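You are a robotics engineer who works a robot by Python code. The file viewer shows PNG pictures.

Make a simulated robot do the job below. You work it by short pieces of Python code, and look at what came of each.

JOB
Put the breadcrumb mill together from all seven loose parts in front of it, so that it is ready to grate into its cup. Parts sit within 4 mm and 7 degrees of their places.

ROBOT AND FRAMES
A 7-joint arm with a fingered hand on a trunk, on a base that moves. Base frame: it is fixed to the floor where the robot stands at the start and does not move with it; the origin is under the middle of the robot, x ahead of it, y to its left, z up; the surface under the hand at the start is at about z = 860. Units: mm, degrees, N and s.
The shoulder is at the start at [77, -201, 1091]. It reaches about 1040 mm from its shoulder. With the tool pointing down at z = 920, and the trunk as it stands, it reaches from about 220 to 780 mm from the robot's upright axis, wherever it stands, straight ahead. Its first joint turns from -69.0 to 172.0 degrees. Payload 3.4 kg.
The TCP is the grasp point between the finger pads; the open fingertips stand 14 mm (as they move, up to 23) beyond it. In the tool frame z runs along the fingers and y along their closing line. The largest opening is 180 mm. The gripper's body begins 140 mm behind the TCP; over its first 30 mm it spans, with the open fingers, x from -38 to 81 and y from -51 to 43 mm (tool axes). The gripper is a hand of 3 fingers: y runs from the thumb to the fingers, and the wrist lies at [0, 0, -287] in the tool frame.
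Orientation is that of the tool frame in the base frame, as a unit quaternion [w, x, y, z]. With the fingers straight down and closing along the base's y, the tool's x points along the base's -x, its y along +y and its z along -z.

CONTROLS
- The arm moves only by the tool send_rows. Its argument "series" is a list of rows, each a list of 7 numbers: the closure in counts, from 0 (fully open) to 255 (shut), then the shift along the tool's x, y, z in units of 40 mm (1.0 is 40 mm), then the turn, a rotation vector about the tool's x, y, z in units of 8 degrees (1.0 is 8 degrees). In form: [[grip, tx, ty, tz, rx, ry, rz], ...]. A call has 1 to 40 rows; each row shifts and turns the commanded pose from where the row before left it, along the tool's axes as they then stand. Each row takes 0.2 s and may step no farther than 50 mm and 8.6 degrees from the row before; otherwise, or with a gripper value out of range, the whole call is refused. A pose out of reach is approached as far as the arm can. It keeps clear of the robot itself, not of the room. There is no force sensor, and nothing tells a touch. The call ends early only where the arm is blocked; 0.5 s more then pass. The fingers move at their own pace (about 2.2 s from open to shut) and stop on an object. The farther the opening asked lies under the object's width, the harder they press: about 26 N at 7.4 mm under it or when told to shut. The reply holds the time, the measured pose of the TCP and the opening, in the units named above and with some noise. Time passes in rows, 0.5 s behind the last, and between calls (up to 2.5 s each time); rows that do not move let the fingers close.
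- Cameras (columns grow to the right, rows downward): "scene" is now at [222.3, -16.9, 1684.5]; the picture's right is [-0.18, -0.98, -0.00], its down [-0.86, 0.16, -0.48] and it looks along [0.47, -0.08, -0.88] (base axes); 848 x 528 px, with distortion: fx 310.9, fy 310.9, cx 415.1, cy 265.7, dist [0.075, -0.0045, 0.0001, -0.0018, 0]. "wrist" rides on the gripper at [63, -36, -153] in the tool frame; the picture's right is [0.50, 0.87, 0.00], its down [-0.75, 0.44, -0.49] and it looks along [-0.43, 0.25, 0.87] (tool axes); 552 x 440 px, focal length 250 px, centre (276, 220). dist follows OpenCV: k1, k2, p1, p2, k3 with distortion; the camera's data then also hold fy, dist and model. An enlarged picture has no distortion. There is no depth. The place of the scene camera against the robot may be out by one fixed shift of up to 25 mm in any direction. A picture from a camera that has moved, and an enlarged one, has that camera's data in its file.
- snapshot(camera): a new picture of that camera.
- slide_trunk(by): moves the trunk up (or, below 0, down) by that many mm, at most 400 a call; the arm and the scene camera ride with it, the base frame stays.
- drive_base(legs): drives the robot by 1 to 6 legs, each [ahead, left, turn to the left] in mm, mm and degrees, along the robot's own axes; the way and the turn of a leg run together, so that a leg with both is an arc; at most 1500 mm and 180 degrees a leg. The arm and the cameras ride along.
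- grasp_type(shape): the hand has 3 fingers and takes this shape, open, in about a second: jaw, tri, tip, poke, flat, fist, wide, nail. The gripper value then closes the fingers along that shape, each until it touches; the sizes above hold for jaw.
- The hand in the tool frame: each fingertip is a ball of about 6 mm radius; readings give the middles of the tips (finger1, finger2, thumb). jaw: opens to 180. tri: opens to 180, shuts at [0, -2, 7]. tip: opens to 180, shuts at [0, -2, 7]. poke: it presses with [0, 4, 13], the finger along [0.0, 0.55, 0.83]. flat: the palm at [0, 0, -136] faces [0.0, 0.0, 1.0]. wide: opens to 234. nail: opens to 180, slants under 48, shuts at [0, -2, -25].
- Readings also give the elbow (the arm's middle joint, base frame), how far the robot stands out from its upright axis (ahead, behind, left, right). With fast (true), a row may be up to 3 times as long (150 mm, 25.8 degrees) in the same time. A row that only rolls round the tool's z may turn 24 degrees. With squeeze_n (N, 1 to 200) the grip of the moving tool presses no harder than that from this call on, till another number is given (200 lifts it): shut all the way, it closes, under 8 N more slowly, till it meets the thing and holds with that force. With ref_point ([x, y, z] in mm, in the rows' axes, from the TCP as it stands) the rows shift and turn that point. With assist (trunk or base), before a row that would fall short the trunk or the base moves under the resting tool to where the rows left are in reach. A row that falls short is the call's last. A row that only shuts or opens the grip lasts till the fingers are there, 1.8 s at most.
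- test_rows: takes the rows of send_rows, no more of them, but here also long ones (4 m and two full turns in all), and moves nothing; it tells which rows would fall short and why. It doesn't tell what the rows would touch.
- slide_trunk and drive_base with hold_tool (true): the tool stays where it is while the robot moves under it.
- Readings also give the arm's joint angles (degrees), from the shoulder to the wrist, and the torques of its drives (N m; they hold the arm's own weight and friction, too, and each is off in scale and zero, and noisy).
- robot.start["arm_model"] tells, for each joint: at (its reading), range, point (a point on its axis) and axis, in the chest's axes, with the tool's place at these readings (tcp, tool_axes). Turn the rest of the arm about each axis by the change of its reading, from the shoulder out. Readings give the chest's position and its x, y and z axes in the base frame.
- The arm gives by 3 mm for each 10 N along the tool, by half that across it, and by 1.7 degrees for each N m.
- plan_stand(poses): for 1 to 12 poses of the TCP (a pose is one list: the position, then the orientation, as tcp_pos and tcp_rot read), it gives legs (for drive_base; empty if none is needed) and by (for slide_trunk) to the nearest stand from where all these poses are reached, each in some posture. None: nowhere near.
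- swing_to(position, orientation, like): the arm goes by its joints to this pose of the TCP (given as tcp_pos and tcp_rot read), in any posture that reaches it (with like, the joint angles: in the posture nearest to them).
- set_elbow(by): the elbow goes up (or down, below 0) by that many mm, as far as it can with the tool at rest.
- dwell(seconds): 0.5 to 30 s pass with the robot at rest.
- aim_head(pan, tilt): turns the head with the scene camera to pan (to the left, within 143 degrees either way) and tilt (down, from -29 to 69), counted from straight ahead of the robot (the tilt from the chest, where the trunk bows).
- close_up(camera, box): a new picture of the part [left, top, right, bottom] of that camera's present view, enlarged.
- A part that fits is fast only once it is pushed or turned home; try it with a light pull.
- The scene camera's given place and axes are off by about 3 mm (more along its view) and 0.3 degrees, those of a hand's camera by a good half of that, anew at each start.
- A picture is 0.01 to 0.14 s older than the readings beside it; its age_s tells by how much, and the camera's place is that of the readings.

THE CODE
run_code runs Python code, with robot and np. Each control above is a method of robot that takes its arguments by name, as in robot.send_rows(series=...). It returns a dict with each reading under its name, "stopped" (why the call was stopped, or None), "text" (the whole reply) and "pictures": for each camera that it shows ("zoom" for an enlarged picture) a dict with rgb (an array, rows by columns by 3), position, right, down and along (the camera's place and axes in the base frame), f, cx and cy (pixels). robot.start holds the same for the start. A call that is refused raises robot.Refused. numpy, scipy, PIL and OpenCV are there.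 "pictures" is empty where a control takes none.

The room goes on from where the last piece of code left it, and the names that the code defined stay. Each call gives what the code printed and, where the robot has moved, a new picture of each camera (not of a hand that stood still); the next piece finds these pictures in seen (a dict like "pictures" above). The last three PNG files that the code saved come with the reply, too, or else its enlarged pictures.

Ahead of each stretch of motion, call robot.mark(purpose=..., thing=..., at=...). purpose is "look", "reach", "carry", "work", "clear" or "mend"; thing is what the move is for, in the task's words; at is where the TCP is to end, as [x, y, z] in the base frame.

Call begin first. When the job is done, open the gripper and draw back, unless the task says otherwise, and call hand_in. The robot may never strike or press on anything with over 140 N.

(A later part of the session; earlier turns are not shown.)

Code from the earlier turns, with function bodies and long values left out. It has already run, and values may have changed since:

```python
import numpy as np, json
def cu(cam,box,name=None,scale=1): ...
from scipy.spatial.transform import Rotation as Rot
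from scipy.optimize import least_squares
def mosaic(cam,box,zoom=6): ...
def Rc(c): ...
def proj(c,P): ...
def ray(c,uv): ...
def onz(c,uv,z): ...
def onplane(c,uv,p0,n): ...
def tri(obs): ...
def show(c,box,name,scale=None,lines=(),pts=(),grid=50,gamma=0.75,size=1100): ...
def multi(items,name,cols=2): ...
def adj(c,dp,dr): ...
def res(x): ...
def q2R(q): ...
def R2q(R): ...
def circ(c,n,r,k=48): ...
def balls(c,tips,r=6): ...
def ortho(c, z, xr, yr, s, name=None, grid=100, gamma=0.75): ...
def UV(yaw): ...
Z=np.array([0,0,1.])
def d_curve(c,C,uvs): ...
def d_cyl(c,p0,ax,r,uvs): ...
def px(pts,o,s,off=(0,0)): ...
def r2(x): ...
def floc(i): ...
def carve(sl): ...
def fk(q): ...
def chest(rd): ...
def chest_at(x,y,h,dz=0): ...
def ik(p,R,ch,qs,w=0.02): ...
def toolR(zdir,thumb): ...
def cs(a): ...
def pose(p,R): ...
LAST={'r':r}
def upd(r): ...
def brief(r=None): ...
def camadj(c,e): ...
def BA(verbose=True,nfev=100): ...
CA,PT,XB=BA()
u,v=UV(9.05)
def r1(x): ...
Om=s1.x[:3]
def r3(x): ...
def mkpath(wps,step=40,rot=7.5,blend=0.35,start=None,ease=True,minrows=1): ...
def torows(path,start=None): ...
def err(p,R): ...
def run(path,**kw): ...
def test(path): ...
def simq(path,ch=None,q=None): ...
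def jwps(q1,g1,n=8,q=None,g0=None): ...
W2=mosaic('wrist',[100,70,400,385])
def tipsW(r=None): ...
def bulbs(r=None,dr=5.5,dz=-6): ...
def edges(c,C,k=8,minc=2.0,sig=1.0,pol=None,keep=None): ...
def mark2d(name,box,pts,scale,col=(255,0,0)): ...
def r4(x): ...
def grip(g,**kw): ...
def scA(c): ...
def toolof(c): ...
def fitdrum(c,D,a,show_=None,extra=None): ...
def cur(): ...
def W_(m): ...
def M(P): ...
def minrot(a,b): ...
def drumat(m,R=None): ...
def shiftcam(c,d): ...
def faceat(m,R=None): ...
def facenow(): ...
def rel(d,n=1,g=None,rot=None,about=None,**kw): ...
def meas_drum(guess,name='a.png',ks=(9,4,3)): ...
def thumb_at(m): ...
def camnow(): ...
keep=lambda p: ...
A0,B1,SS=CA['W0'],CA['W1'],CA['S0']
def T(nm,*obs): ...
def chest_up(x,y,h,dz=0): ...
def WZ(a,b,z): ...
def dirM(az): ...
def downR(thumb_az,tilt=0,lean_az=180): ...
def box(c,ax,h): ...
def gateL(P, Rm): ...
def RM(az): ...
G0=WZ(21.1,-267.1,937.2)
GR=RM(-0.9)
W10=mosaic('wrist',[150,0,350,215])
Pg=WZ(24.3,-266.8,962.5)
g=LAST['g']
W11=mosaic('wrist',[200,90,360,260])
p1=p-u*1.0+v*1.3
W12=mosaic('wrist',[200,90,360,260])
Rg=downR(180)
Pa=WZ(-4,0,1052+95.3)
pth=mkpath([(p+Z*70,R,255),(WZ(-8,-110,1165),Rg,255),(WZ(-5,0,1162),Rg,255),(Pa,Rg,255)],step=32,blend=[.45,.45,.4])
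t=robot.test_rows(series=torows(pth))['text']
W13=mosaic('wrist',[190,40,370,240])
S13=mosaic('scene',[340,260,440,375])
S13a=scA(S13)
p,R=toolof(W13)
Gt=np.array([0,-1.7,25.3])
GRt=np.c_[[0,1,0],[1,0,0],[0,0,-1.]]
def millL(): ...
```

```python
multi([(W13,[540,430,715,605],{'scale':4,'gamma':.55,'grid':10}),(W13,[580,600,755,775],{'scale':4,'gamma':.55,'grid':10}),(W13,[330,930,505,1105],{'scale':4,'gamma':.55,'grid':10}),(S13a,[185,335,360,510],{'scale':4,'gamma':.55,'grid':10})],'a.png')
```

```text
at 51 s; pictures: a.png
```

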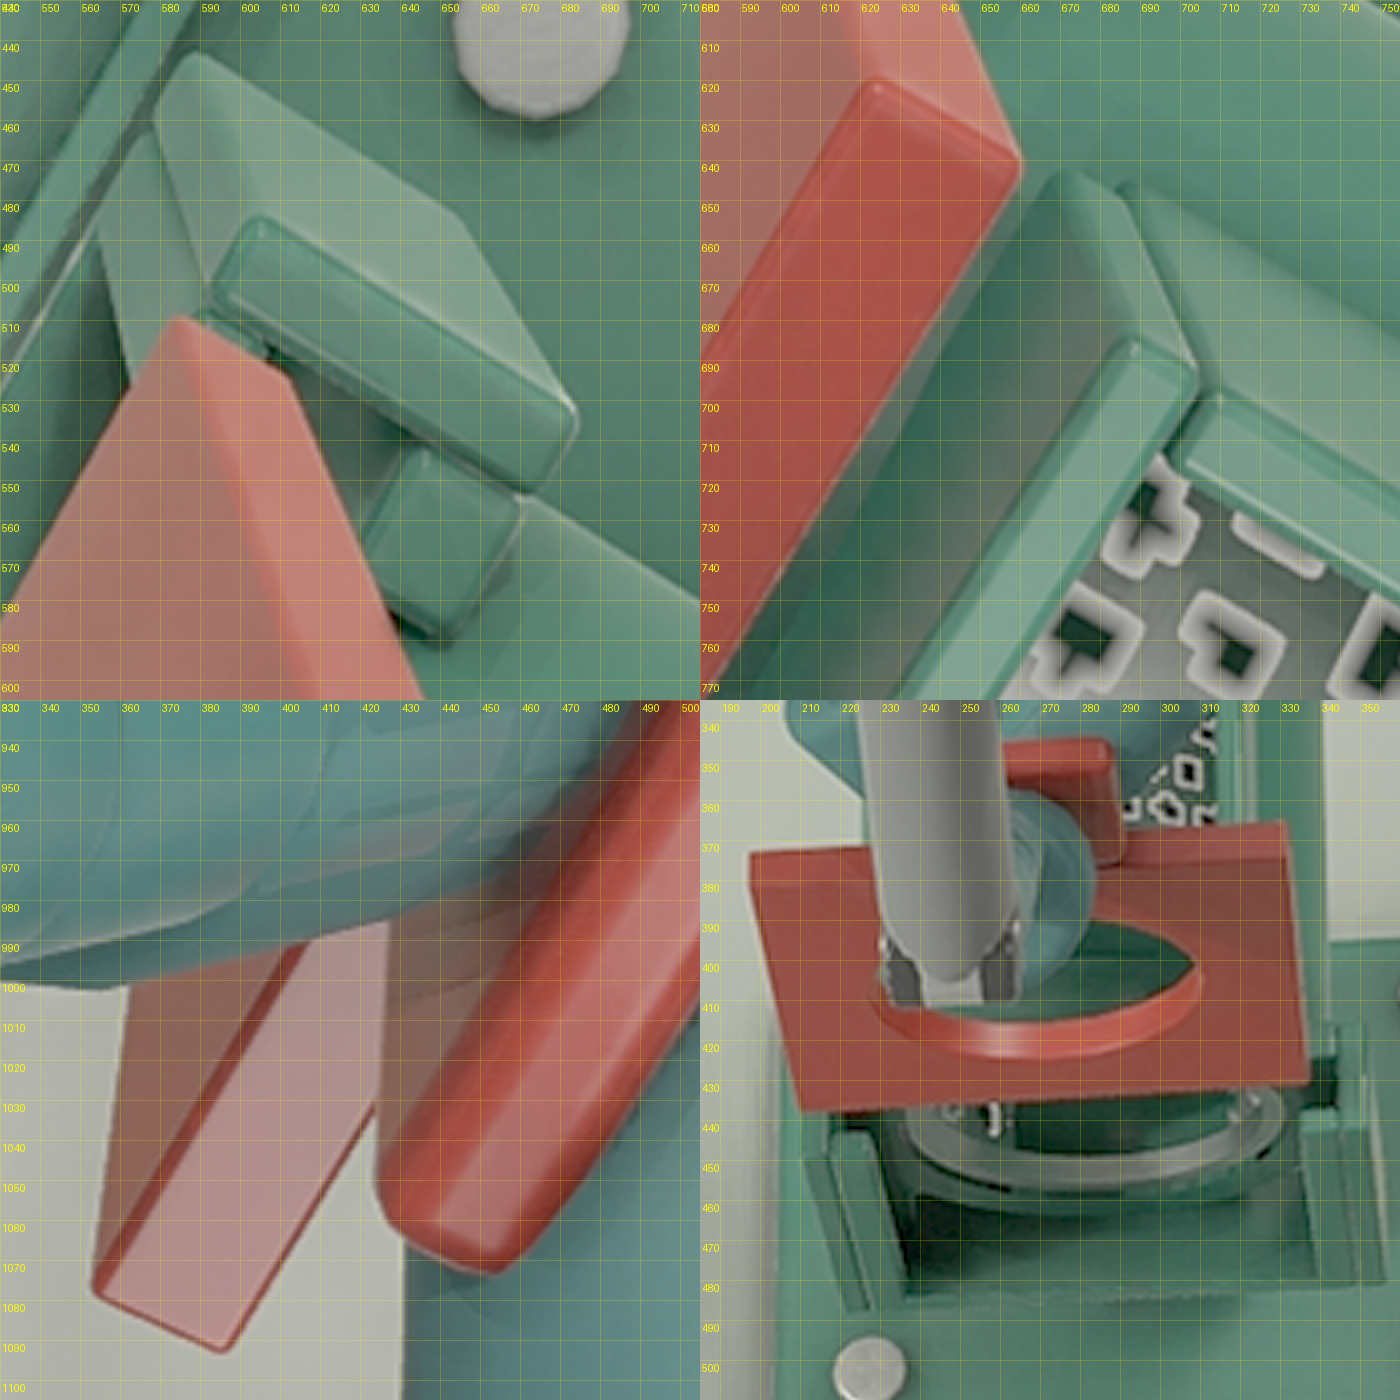

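```python
MM={k:M(PT[k]) for k in PT}   # mill-frame model points from the first adjustment
MM['scFL']=np.array([78.7,46.2,-140.2]);MM['thoNL']=np.array([12.3,24.2,58.1]);MM['thoFR']=np.array([67.8,-24.2,58.1])
def millpt(x,m):
    a,b=UV(9.05+x[3]);return Om+u*x[0]+v*x[1]+Z*x[2]+a*m[0]+b*m[1]+Z*m[2]
mW={'thNL':(697,713.75),'thoNL':(687,683),'scNL':(675,436),'scFL':(858,554),'trNL':(403,218),'trFL':(625,359),'trNR':(218,605),'trFR':(424,718),'postLF':(648.5,563.5),'thoFR':(803,1086)}
mS={'postRN':(339.75,439),'postLN':(222,444.25),'scNL':(227.5,502.5),'scNR':(371.5,495),'scFR':(368.5,408)}
gW={(-1,1,-1):(583.75,508.25),(1,1,-1):(612.25,524.5),(-1,1,0):(623.25,619.25),(1,1,0):(661.25,640),(-1,-1,0):(352.5,1078.25),(1,-1,0):(386.5,1094.25)}
gS={(1,1,0):(197.25,373.25),(1,-1,0):(331.5,365),(-1,1,-1):(210.5,438),(-1,-1,-1):(337.75,431.25),(-1,-1,0):(332.25,374)}
p,R=toolof(W13)
def gpose(x): return p+R@Gt+x[6:9],Rot.from_rotvec(np.radians(x[9:12])).as_matrix()@R@GRt
def rr(x):
    Sx=shiftcam(S13a,x[4:6]);P,Q=gpose(x);d=np.array([x[12],x[13],x[14]]);o=[]
    for k,uv in mW.items():o+=list((proj(W13,millpt(x,MM[k]))[0]-uv)/1.5)
    for k,uv in mS.items():o+=list(proj(Sx,millpt(x,MM[k]))[0]-uv)
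    for k,uv in gW.items():o+=list(proj(W13,P+Q@(d*k))[0]-uv)
    for k,uv in gS.items():o+=list(proj(Sx,P+Q@(d*k))[0]-uv)
    return np.r_[o,(d-[2.4,35,70])/[.5,.5,.5],x[2]/2]
s=least_squares(rr,np.r_[np.zeros(12),2.4,35,70],loss='soft_l1');x=s.x;print(x,'\n',s.fun.round(1))
def Mx(x,P):
    a,b=UV(9.05+x[3]);d=P-millpt(x,[0,0,0]);return np.array([d@a,d@b,d[2]])
P,Q=gpose(x);GH=x[14];print('gate top',Mx(x,P),'bottom L',Mx(x,P+Q@[0,x[13],-GH]),'R',Mx(x,P+Q@[0,-x[13],-GH]))
ztop=millpt(x,[0,0,20])[2]
for nm,uv in dict(wall0=(592,506.25),front=(607,515.75),rear=(645,539.25),wall1=(671.75,553.5)).items():print(nm,Mx(x,onz(W13,uv,ztop-.3)))
xg=x.copy();Gt2=R.T@(P-p);GRt2=R.T@Q;print(Gt2,GRt2)
show(W13,[330,400,760,1120],'a.png',lines=box(P-Q[:,2]*GH/2,Q.T,[x[12],x[13],GH/2]),size=700,grid=0)
```

```text
[ 0.22  0.27  1.38  0.01 -0.28 -3.72 -1.55  0.    1.38 -0.03  1.91  0.51  2.56 35.05 70.1 ] 
 [-1.5  0.9  1.2  3.7  1.6 -0.7  1.9 -0.9 -1.5 -2.3  1.   1.5 -0.1 -0.1  0.9  2.3  0.1 -0.1 -1.6 -3.8 -0.1  1.  -0.1  1.6 -0.4  0.2  0.1  0.4  0.4
 -0.7  0.1 -0.2 -0.3  0.4  0.2 -0.6 -0.3  0.5  0.1  0.1 -0.1 -0.4 -0.1 -1.1  0.7 -0.3 -0.7  0.1  0.  -0.4  0.2 -0.3  0.3  0.1  0.2  0.7]
gate top [ -8.7    1.47 113.59] bottom L [-11.4   37.22  43.9 ] R [-10.74 -32.89  43.18]
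wall0 [-10.19  35.6   19.7 ]
front [-7.17 35.57 19.7 ]
rear [ 0.52 35.59 19.7 ]
wall1 [ 5.8  35.92 19.7 ]
[ 0.25 -3.24 23.92] [[ 0.01  1.   -0.  ]
 [ 1.   -0.01  0.03]
 [ 0.03 -0.   -1.  ]]
at 51 s; pictures: a.png
```

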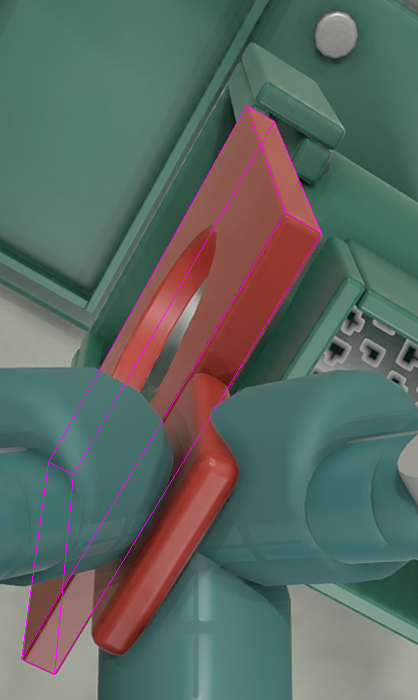

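```python
def gate_target(x,m):
    a,b=UV(9.05+x[3]);Q=np.c_[a,b,Z];Rn=Q@GRt2.T;return millpt(x,m)+Z*GH-Rn@Gt2,Rn
a1=gate_target(xg,(-5,0,36));a2=gate_target(xg,(-4.5,0,25))
run(mkpath([a1+(255,),a2+(255,)],step=6,rot=1))
W14=mosaic('wrist',[190,40,370,240]);S14=mosaic('scene',[340,290,440,375]);S14['head']=8.9;S14a=scA(S14)
p,R=toolof(W14);P=p+R@Gt2;Q=R@GRt2;GL=box(P-Q[:,2]*GH/2,Q.T,[2.56,35.05,GH/2])
multi([(W14,[540,410,715,585],{'scale':4,'gamma':.55,'grid':10}),(S14a,[185,170,360,345],{'scale':4,'gamma':.55,'grid':10}),(W14,[330,400,800,1120],{'gamma':.55,'grid':0,'lines':GL+millL()}),(shiftcam(S14a,xg[4:6]),[185,170,360,345],{'scale':4,'gamma':.55,'grid':0,'lines':GL+millL()})],'a.png')
print(Mx(xg,P-Q[:,2]*GH))
```

```text
6 rows; err pos(u,v,z) [-0.04 -2.13 -0.11] rot(u,v,z) [-0.28  0.06  0.1 ]
t 52.2 tcp [520.0, 106.2, 1129.5] [0.014, 0.653, 0.757, 0.011] w 4.8 
 tips [[3.8, 2.8, 5.7], [-2.3, 2.8, 5.6], [0.1, -8.5, 6.0]] 
 q [82.5, 19.1, -84.7, 114.6, 82.8, -96.3, 95.0] tau [30.45, -2.32, 9.51, 1.49, -0.6, -0.06, -0.18] 
 elbow [494.2, -254.9, 1384.2] base [60.0, -21.0, 8.9] chest [68.2, -26.1, 1428.8] [-536.0, 7.0]
[-4.64 -2.59 24.89]
at 52 s; pictures: scene, wrist, a.png
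```

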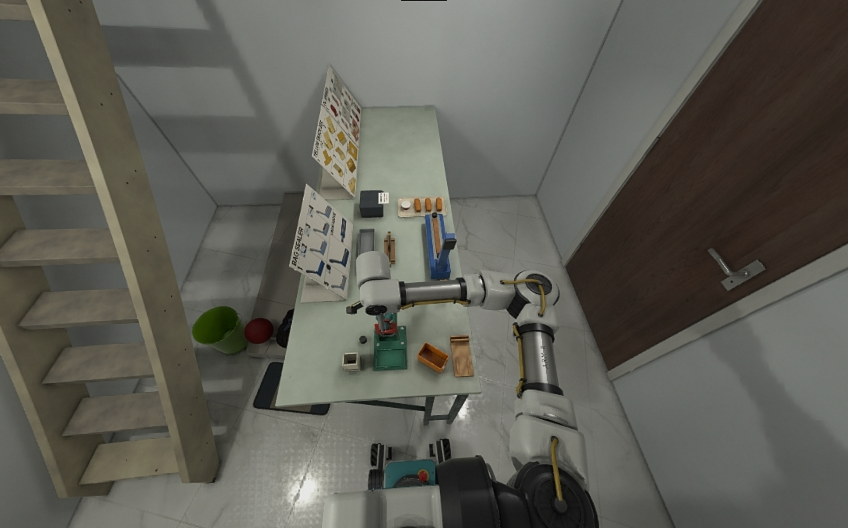

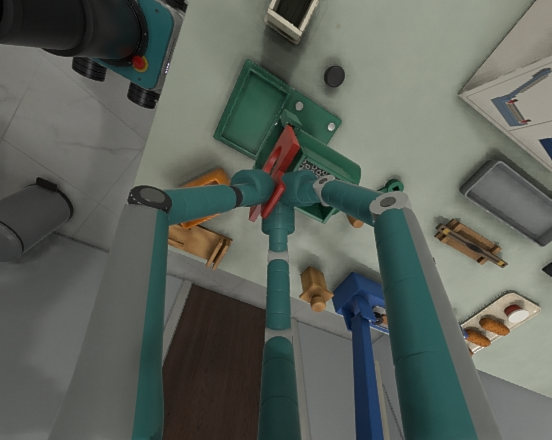

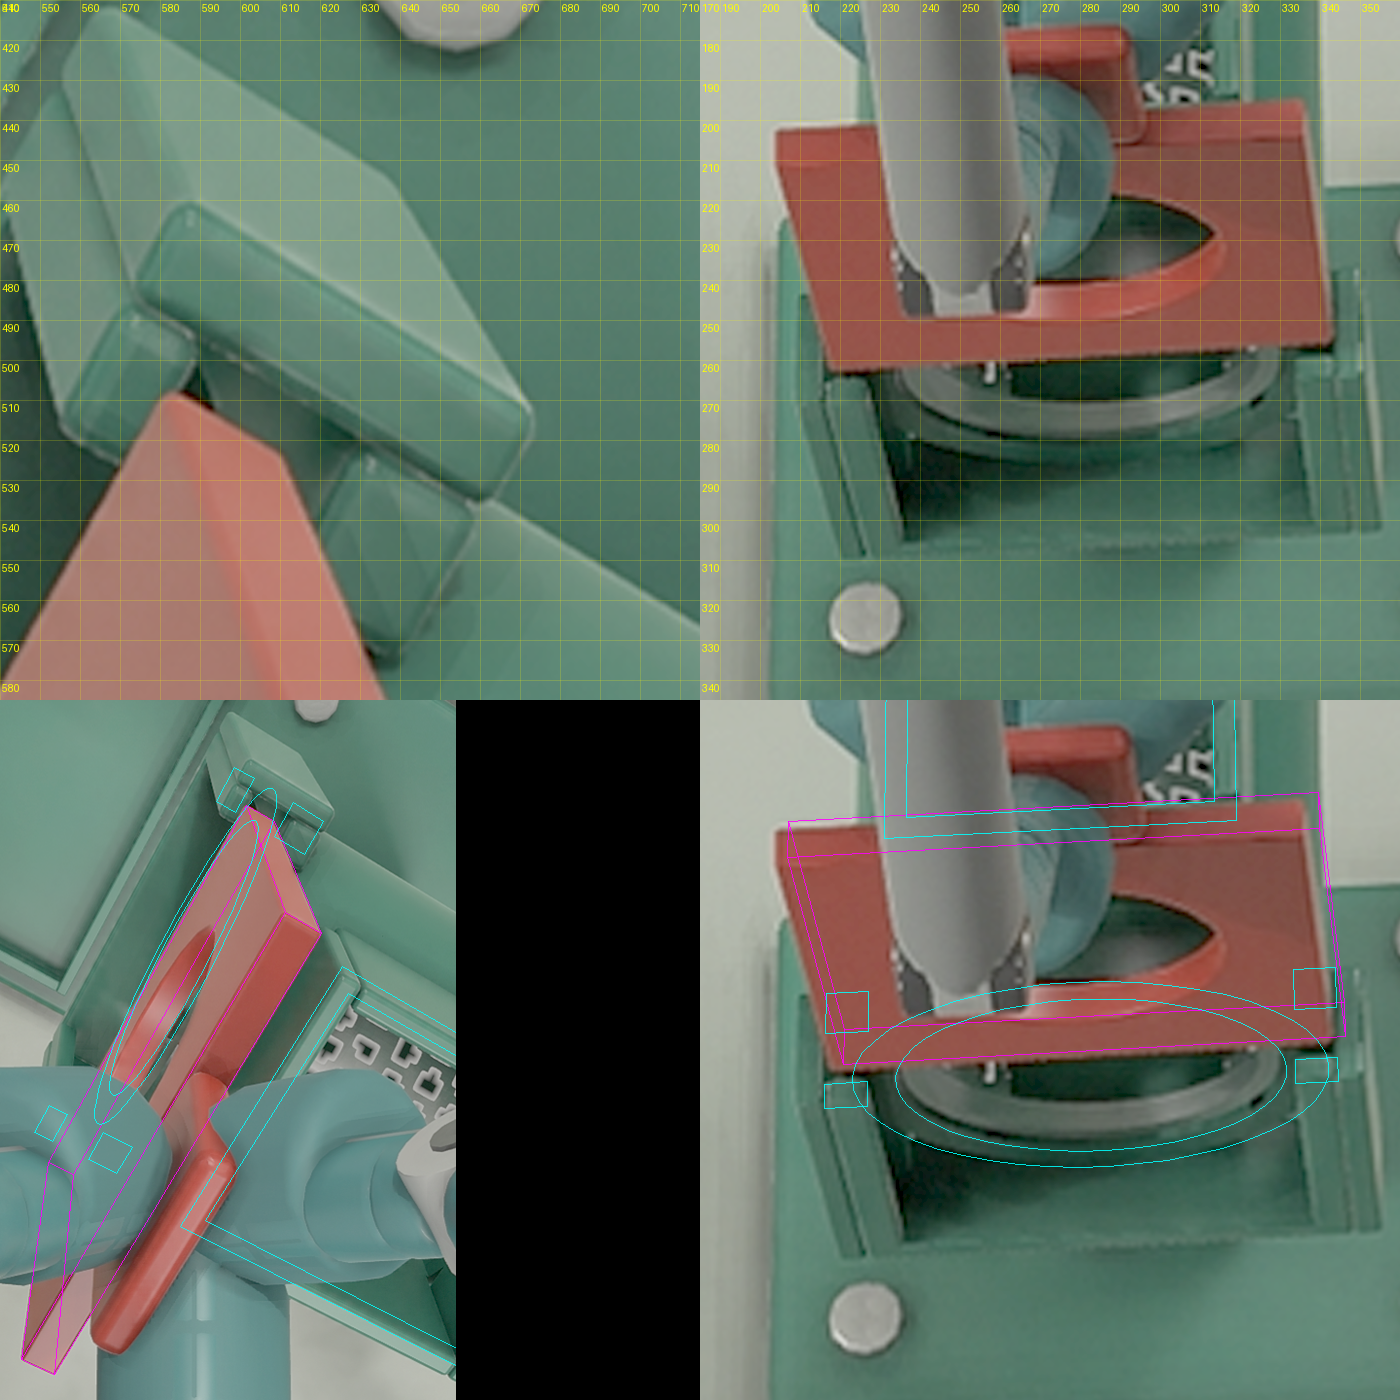

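```python
d=np.mean([Mx(xg,onz(W14,uv,ztop-.3))-m for uv,m in(((589.75,495.5),(-7.17,35.57,19.7)),((631.5,522),(.52,35.59,19.7)),((574,486),(-10.19,35.6,19.7)),((660,535.5),(5.8,35.92,19.7)))],0);print(d)
xg2=xg.copy();xg2[:3]+=d
print('bottom',Mx(xg2,P-Q[:,2]*GH),'L',Mx(xg2,P-Q[:,2]*GH+Q[:,1]*35),'top',Mx(xg2,P))
Sx=shiftcam(S14a,xg[4:6]);print(proj(Sx,P+Q@[-2.56,35.05,-GH])-np.array([218.3,263]),proj(Sx,P+Q@[-2.56,-35.05,-GH])-np.array([343.5,256]),proj(Sx,millpt(xg2,MM['postRN']))-np.array([338.7,261.3]),proj(Sx,millpt(xg2,MM['postLN']))-np.array([221.5,266.3]))
```

```text
[ 0.55 -1.7  -0.  ]
bottom [-5.19 -0.89 24.89] L [-5.25 34.11 24.72] top [-5.11 -0.55 94.99]
[[ 2.61 -1.88]] [[ 2.87 -1.85]] [[ 2.77 -1.01]] [[ 2.31 -0.22]]
at 52 s; pictures: none, as the robot has not moved
```

```python
p,R=cur();p0=p.copy();q=p+u*1.6+v*0.9
run([(q-Z*.5,R,255),(q-Z*2,R,255),(q-Z*4,R,255),(q-Z*7,R,255),(q-Z*11,R,255)])
def gatecheck(name='a.png'):
    Wx=mosaic('wrist',[190,40,370,240]);Sx=mosaic('scene',[340,290,440,375]);Sx['head']=8.9;Sx=scA(Sx)
    p,R=toolof(Wx);P=p+R@Gt2;Q=R@GRt2;GL=box(P-Q[:,2]*GH/2,Q.T,[2.56,35.05,GH/2])
    multi([(Wx,[480,380,760,700],{'gamma':.55,'grid':0,'lines':GL}),(Sx,[185,170,360,345],{'scale':4,'gamma':.55,'grid':0})],name);print(Mx(xg2,P-Q[:,2]*GH))
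gatecheck()
```

```text
5 rows; err pos(u,v,z) [-0.01  1.71 -1.92] rot(u,v,z) [-0.03 -0.07 -0.03]
t 53.6 tcp [522.9, 108.9, 1117.4] [0.014, 0.653, 0.757, 0.011] w 4.9 
 tips [[3.7, 1.9, 6.1], [-4.3, 1.7, 5.7], [0.1, -8.5, 6.0]] 
 q [81.5, 19.0, -85.6, 114.0, 81.3, -95.5, 94.5] tau [30.7, -1.4, 10.03, 1.93, -0.6, -0.08, -0.19] 
 elbow [494.2, -253.6, 1378.8] base [60.0, -21.0, 8.9] chest [68.3, -26.0, 1428.8] [-536.0, 7.0]
[-3.48  1.67 11.97]
at 54 s; pictures: scene, wrist, a.png
```

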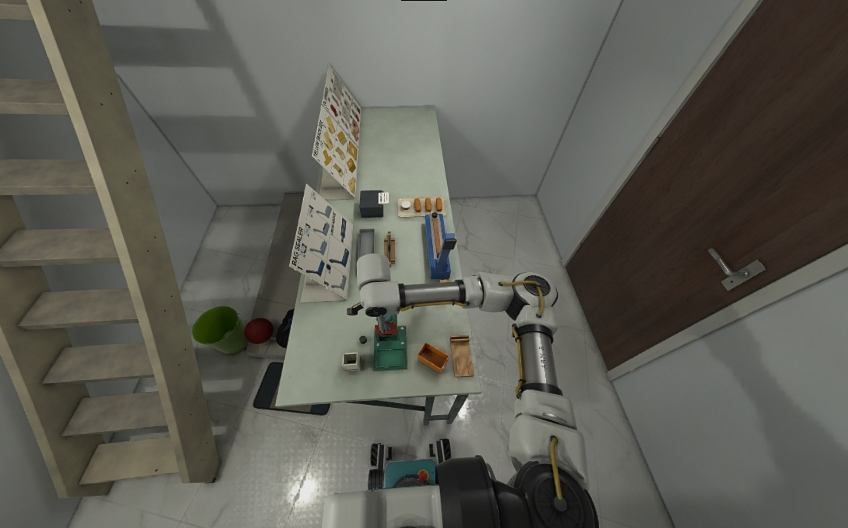

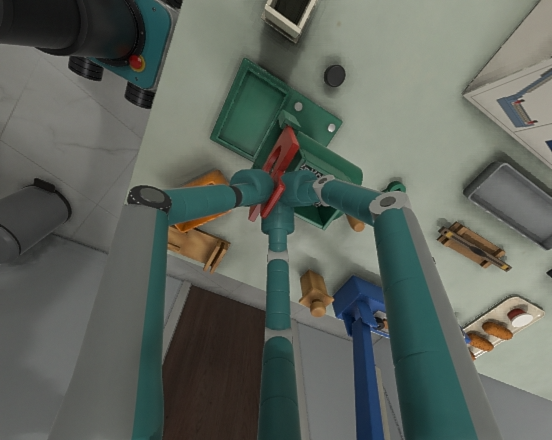

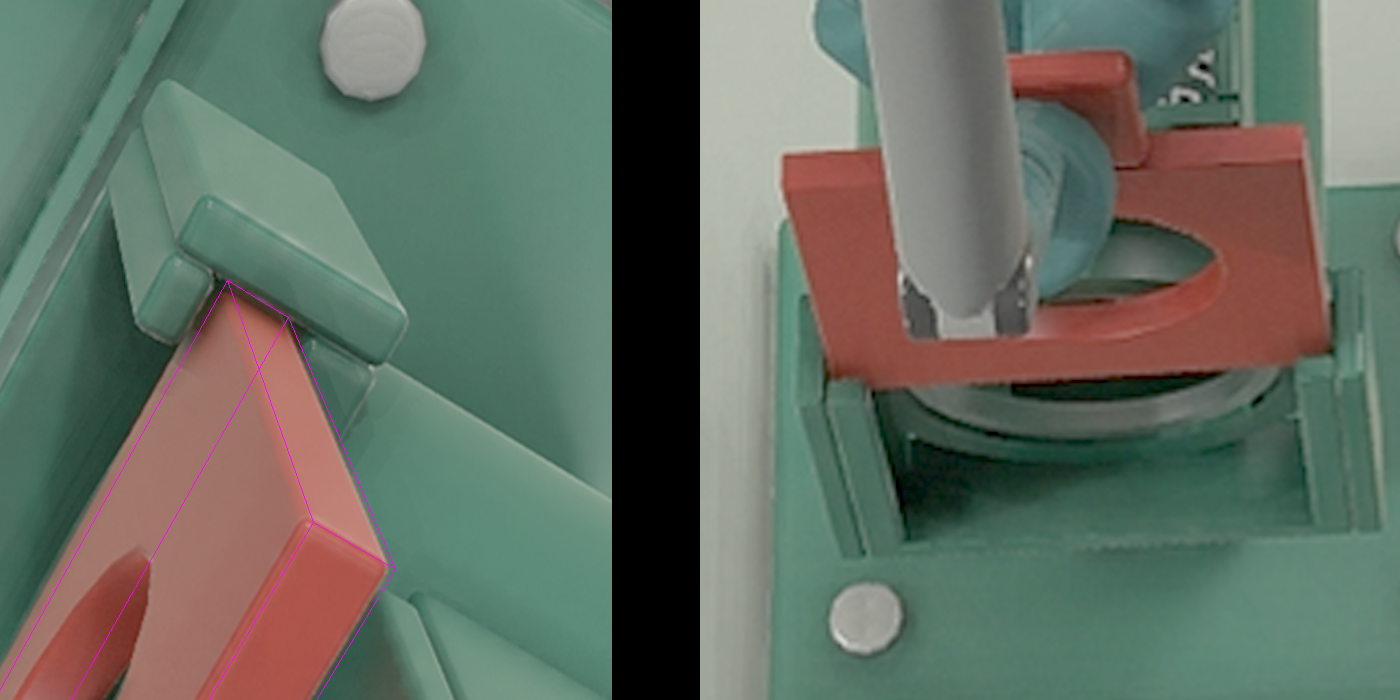

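```python
p,R=cur();q=p-Z*33-v*.7
robot.mark(purpose='carry',thing='red retaining plate',at=[float(a) for a in q])
run(mkpath([(q,R,255)],step=9))
robot.mark(purpose='clear',thing='red retaining plate',at=[float(a) for a in q])
grip(228)
Wx=mosaic('wrist',[190,40,370,240]);Sx=mosaic('scene',[340,290,440,375]);Sx['head']=8.9;Sx=shiftcam(scA(Sx),xg[4:6])
GLs=gateL(millpt(xg2,(-3.4,0,34.3)),RM(0))
multi([(Wx,[280,280,880,1100],{'gamma':.55,'grid':0,'lines':GLs}),(Sx,[185,170,360,345],{'scale':4,'gamma':.55,'grid':0})],'a.png')
```

```text
6 rows; err pos(u,v,z) [0.94 0.07 1.09] rot(u,v,z) [ 0.09  0.01 -0.  ]
t 55.2 tcp [523.5, 107.4, 1085.1] [0.014, 0.653, 0.757, 0.011] w 5.0 
 tips [[3.7, 1.9, 6.1], [-4.3, 1.7, 5.7], [-0.1, -9.6, 6.9]] 
 q [79.4, 19.1, -88.4, 113.3, 78.1, -93.0, 94.0] tau [31.1, -2.02, 10.95, 2.68, -0.63, -0.07, -0.09] 
 elbow [491.6, -253.2, 1365.8] base [60.0, -21.0, 8.9] chest [68.1, -26.4, 1431.4] [-536.0, 7.0]
t 56.7 tcp [523.5, 107.4, 1085.2] [0.014, 0.653, 0.757, 0.011] w 19.5 
 tips [[13.2, 7.7, 6.2], [-12.6, 8.1, 8.0], [-0.2, -16.5, 7.4]] 
 q [79.4, 19.1, -88.4, 113.3, 78.1, -93.0, 94.0] tau [30.94, -1.71, 10.37, 1.81, -0.54, -0.08, -0.14] 
 elbow [491.6, -253.2, 1365.8] base [60.0, -21.0, 8.9] chest [68.0, -26.3, 1431.4] [-536.0, 7.0]
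at 57 s; pictures: scene, wrist, a.png
```

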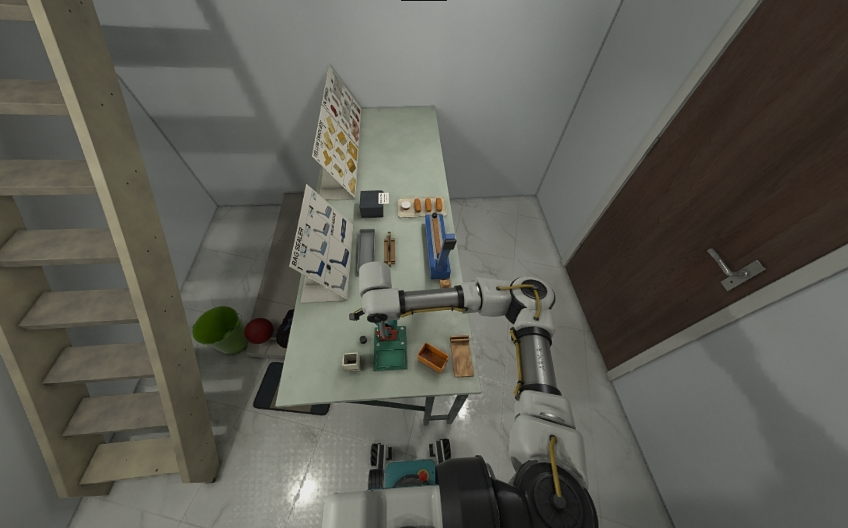

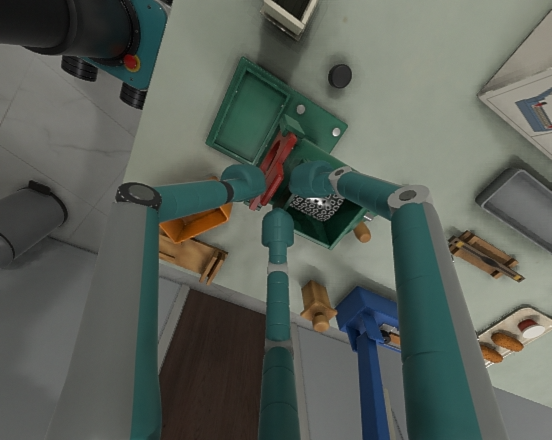

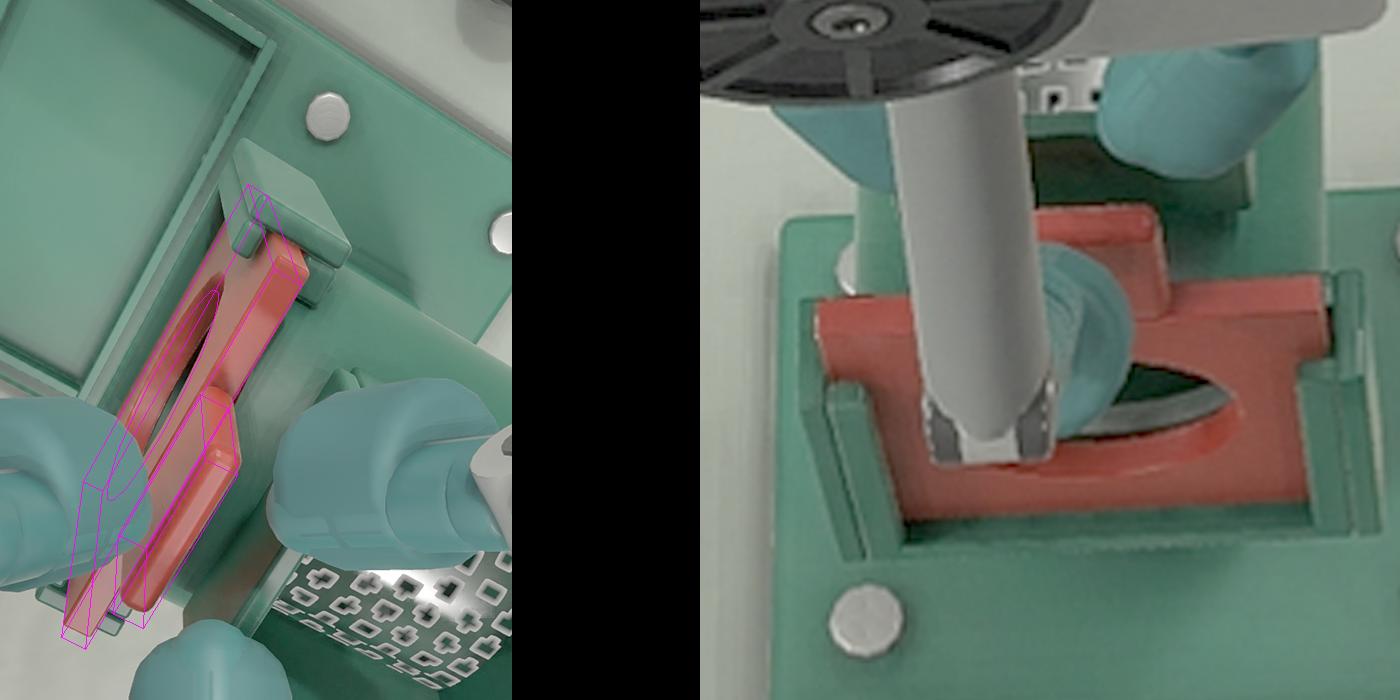

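```python
def rrect(c,a,b,ha,hb,r,n=10):
    P=[]
    for (sa,sb,t0) in((1,1,0),(-1,1,90),(-1,-1,180),(1,-1,270)):
        for t in np.radians(np.linspace(t0,t0+90,n)):P.append(c+a*(sa*(ha-r)+r*np.cos(t))+b*(sb*(hb-r)+r*np.sin(t)))
    P.append(P[0]);P=np.array(P);d=np.r_[0,np.cumsum(np.linalg.norm(np.diff(P,axis=0),axis=1))];s=np.linspace(0,d[-1],160)
    return np.c_[[np.interp(s,d,P[:,i]) for i in range(3)]].T
cS=px([(135,85),(100,185),(60,305),(165,64),(400,121),(660,187),(684,225),(650,355),(613,485),(590,503),(330,432),(70,362),(48,343)],(760,550),2.5)
cW=px([(953,16),(850,103),(745,200),(731,228),(745,262),(915,480),(1090,700),(1113,709),(1135,700),(1230,622),(1320,545),(1325,520),(1150,270),(985,35)],(370,320),1.6,(700,0))
cB=px([(340,203),(285,243),(232,285),(228,294),(340,392),(445,490),(457,496),(510,462),(566,425),(570,415),(460,310),(352,207)],(0,0),1400/1230)
def cupm(x,z=None,d=0): return rrect(np.r_[x[:2],x[2] if z is None else z],dirM(x[3]),dirM(x[3]+90),x[4]-d,x[5]-d,max(x[6]-d,1))
s=least_squares(lambda x:np.r_[d_curve(SS,cupm(x),cS),d_curve(A0,cupm(x),cW),d_curve(B1,cupm(x),cB)],[492,-60,910,-35,28,48,6],loss='soft_l1');xc=s.x;print(xc,M(xc[:3]),np.std(s.fun))
multi([(W2,[560,650,1080,1140],{'lines':[cupm(xc),cupm(xc,859.5)],'grid':0}),(W10,[250,0,1100,560],{'lines':[cupm(xc),cupm(xc,859.5)],'grid':0}),(B1,[180,90,560,450],{'lines':[cupm(xc),cupm(xc,859.5)],'grid':0}),(W13,[160,150,680,760],{'grid':20})],'a.png')
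zt=millpt(xg,[0,0,-137.3])[2]
for nm,uv in dict(NL=(407,232),FL=(609,364),NR=(233,600),FR=(420,704)).items():print(nm,Mx(xg,onz(W13,uv,zt)))
```

```text
[498.22 -56.82 913.85 -34.39  28.83  49.91   5.04] [ -50.19 -157.66  -96.3 ] 1.2483471386443576
NL [ -65.39   51.63 -137.3 ]
FL [  -6.31   51.52 -137.3 ]
NR [ -65.42  -51.   -137.3 ]
FR [  -6.81  -50.61 -137.3 ]
at 57 s; pictures: a.png
```

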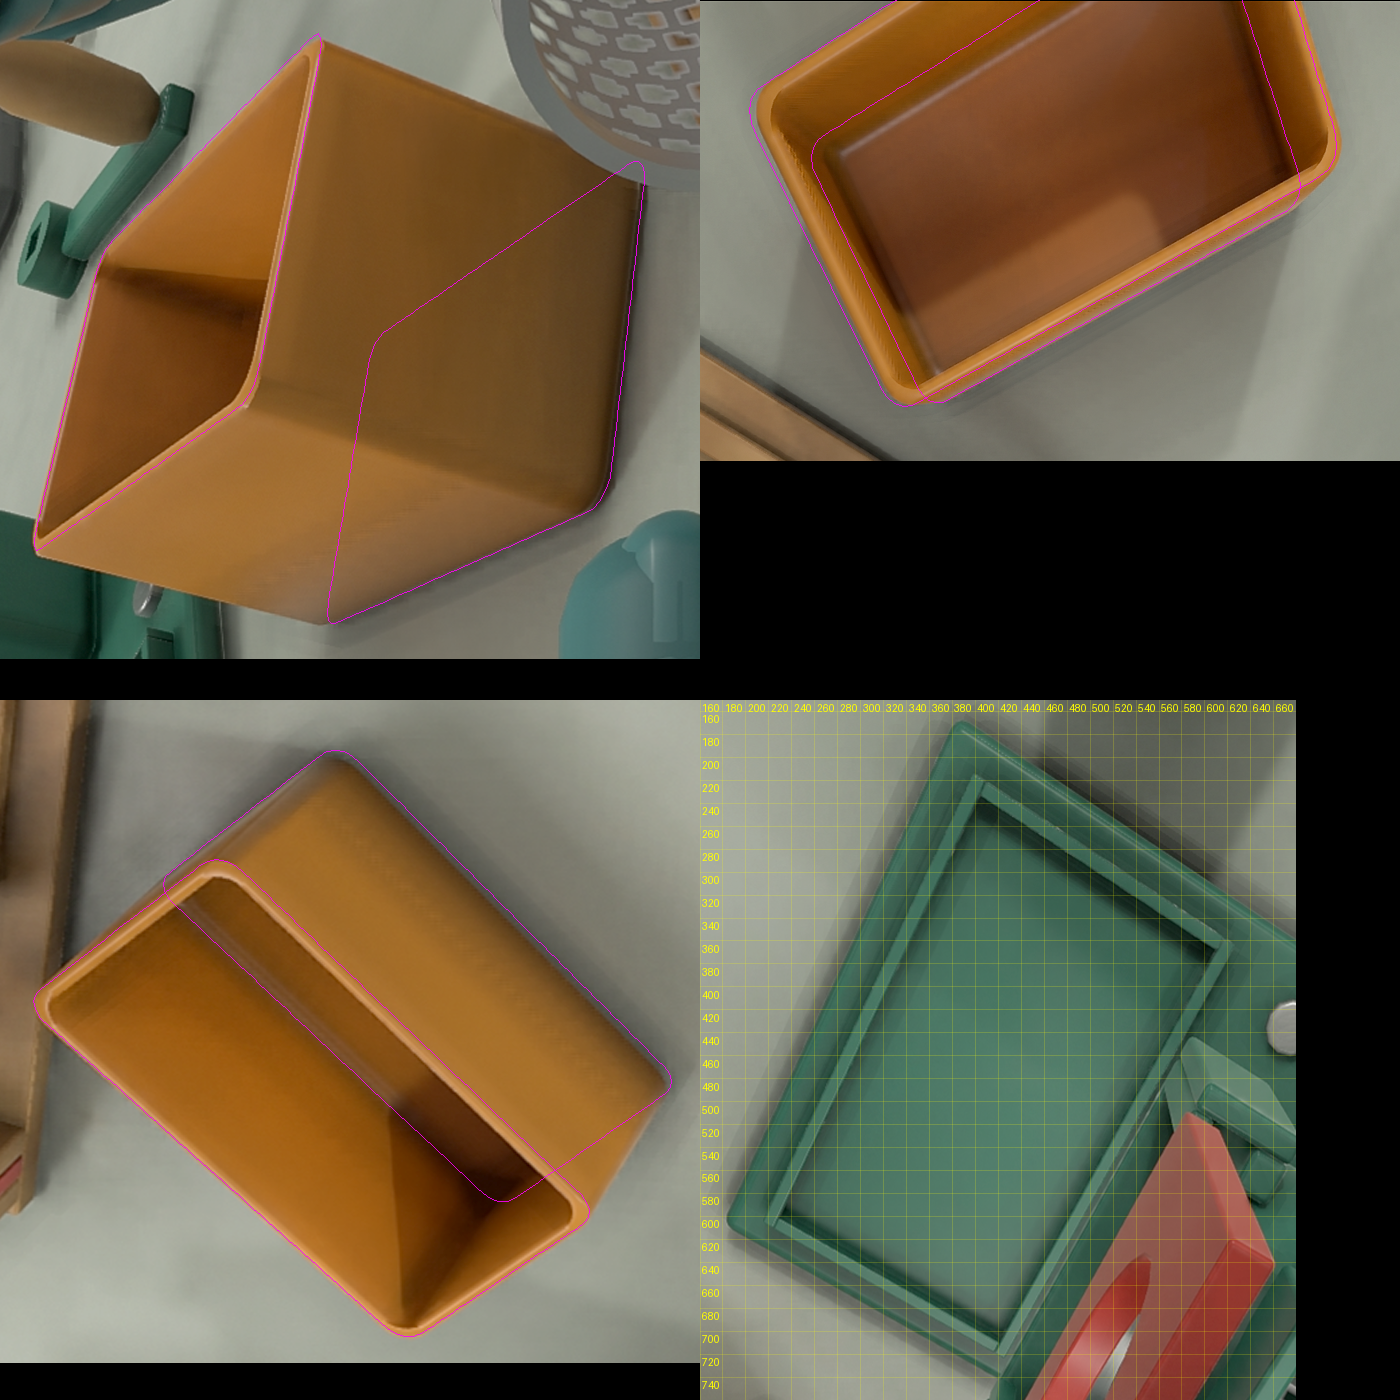

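```python
azc=xc[3];Rc_=downR(180+azc,16,180+azc);Cc=np.r_[xc[:2],0]
Pc=Cc+dirM(azc)*10+Z*905
p,R=cur()
pth=mkpath([(p+Z*28-u*12-v*15,R,215),(Pc+Z*175-dirM(azc)*10,Rc_,120),(Pc+Z*50,Rc_,108),(Pc,Rc_,108)],step=34,rot=7,blend=[.5,.45,.4])
for P,Q,g in pth:
    Rr=6+90*(1-g/255);print(M(P).round(),round(g),[tuple(int(a) for a in M(P+Q@(np.array([Rr+5,0,1])@floc(i)))) for i in range(3)])
print(robot.test_rows(series=torows(pth))['text'])
```

```text
[-6. -8. 91.] 221 [(5, 11, 90), (5, -28, 90), (-28, -8, 89)]
[-17. -37.  96.] 200 [(1, -12, 95), (-4, -65, 96), (-46, -34, 92)]
[-25. -65.  91.] 181 [(0, -38, 91), (-13, -100, 93), (-60, -57, 85)]
[-32. -92.  85.] 163 [(0, -63, 87), (-24, -134, 88), (-72, -78, 77)]
[ -40. -119.   76.] 145 [(1, -90, 79), (-35, -168, 81), (-83, -98, 64)]
[ -45. -145.   57.] 127 [(3, -117, 62), (-47, -200, 63), (-91, -117, 41)]
[ -47. -159.   27.] 116 [(6, -132, 33), (-52, -217, 33), (-94, -126, 9)]
[ -45. -161.   -7.] 113 [(9, -134, 0), (-50, -221, 0), (-93, -128, -24)]
[ -43. -162.  -40.] 110 [(12, -135, -32), (-48, -224, -32), (-92, -128, -58)]
[ -42. -163.  -73.] 108 [(13, -135, -65), (-47, -225, -65), (-91, -129, -91)]
[ -42. -163.  -95.] 108 [(13, -135, -87), (-47, -225, -87), (-91, -129, -113)]
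[ -42. -163. -105.] 108 [(13, -135, -97), (-47, -225, -97), (-91, -129, -123)]
every row is in reach
fingertips at the last pose, as now bent (base frame): [[521.0, -52.0, 900.0], [510.0, -76.0, 900.0], [495.0, -54.0, 893.0]]
at 57 s; pictures: scene, wrist
```

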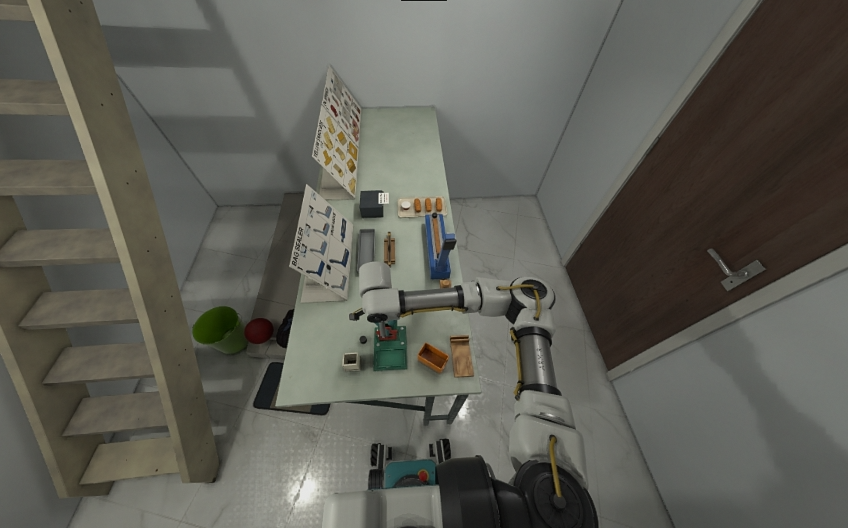

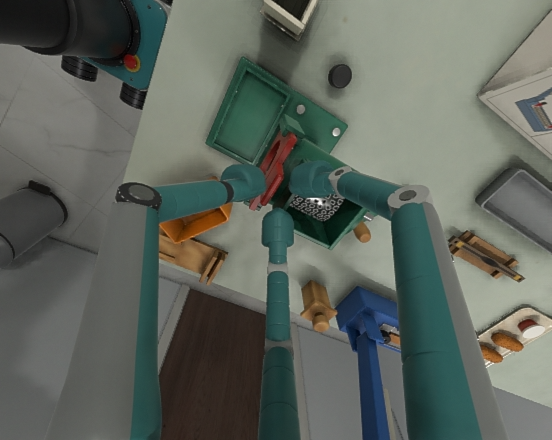

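```python
robot.mark(purpose='reach',thing='cup',at=[float(a) for a in Pc])
run(pth)
W15=mosaic('wrist',[130,40,420,330],zoom=4)
show(W15,[0,0,1160,1160],'a.png',lines=[cupm(xc),cupm(xc,859.5)]+balls(W15,tipsW()),size=900,grid=0)
print([np.array([(t-Cc)@dirM(azc),(t-Cc)@dirM(azc+90),t[2]]) for t in tipsW()])
```

```text
12 rows; err pos(u,v,z) [-0.69  0.57 -0.78] rot(u,v,z) [-0.01 -0.01 -0.17]
t 60.4 tcp [506.5, -60.2, 903.6] [0.117, 0.837, 0.529, 0.074] w 104.0 
 tips [[49.9, 29.2, 8.3], [-49.0, 28.8, 7.9], [0.1, -57.3, 7.0]] 
 q [61.9, 36.9, -106.4, 123.8, 39.5, -87.5, 130.8] tau [25.16, -0.7, 8.56, 5.78, -0.63, -0.11, -0.14] 
 elbow [425.8, -379.8, 1266.1] base [60.0, -21.0, 8.9] chest [67.2, -28.2, 1427.0] [-536.0, 7.0]
[array([ 39.35,  50.35, 903.63]), array([ 38.73, -48.55, 903.9 ]), array([-44.26,   0.66, 881.15])]
at 60 s; pictures: scene, wrist, a.png
```

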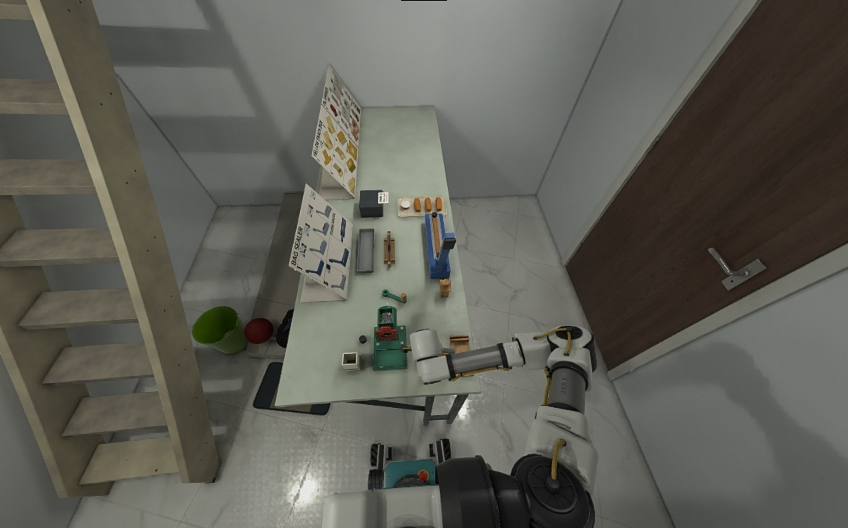

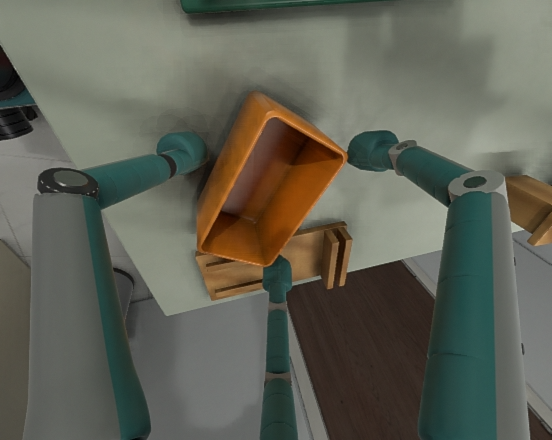

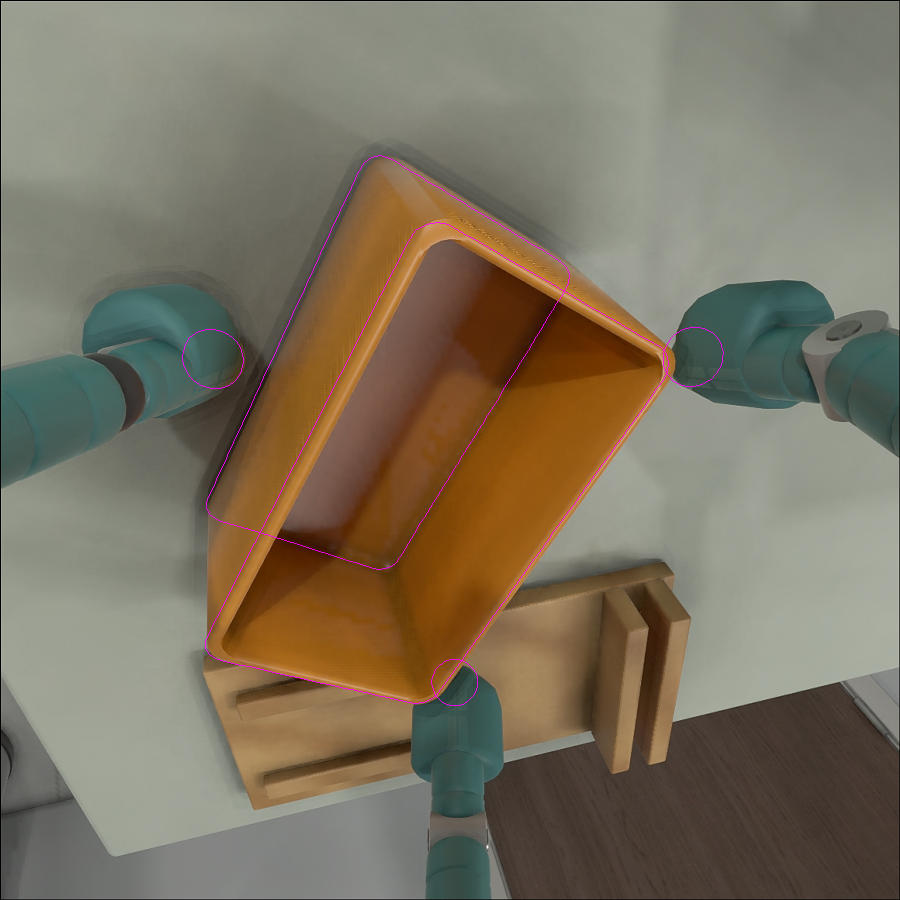

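```python
grip(148)
W16=mosaic('wrist',[130,40,420,330],zoom=4)
show(W16,[0,0,1160,1160],'a.png',lines=[cupm(xc),cupm(xc,859.5)]+balls(W16,tipsW()),size=900,grid=0)
print([np.array([(t-Cc)@dirM(azc),(t-Cc)@dirM(azc+90),t[2]]) for t in tipsW()])
```

```text
t 61.8 tcp [506.6, -60.1, 903.5] [0.117, 0.837, 0.529, 0.074] w 70.4 
 tips [[29.0, 19.7, 7.2], [-30.0, 21.0, 5.9], [-0.2, -45.7, 7.0]] 
 q [61.9, 36.9, -106.4, 123.7, 39.5, -87.5, 130.8] tau [24.8, -0.48, 7.77, 5.93, -0.71, -0.27, -0.18] 
 elbow [425.8, -379.8, 1266.1] base [60.0, -21.0, 8.9] chest [67.2, -28.2, 1427.0] [-536.0, 7.0]
[array([ 29.93,  29.6 , 901.98]), array([ 30.75, -29.4 , 903.58]), array([-33.05,   0.48, 884.23])]
at 62 s; pictures: scene, wrist, a.png
```

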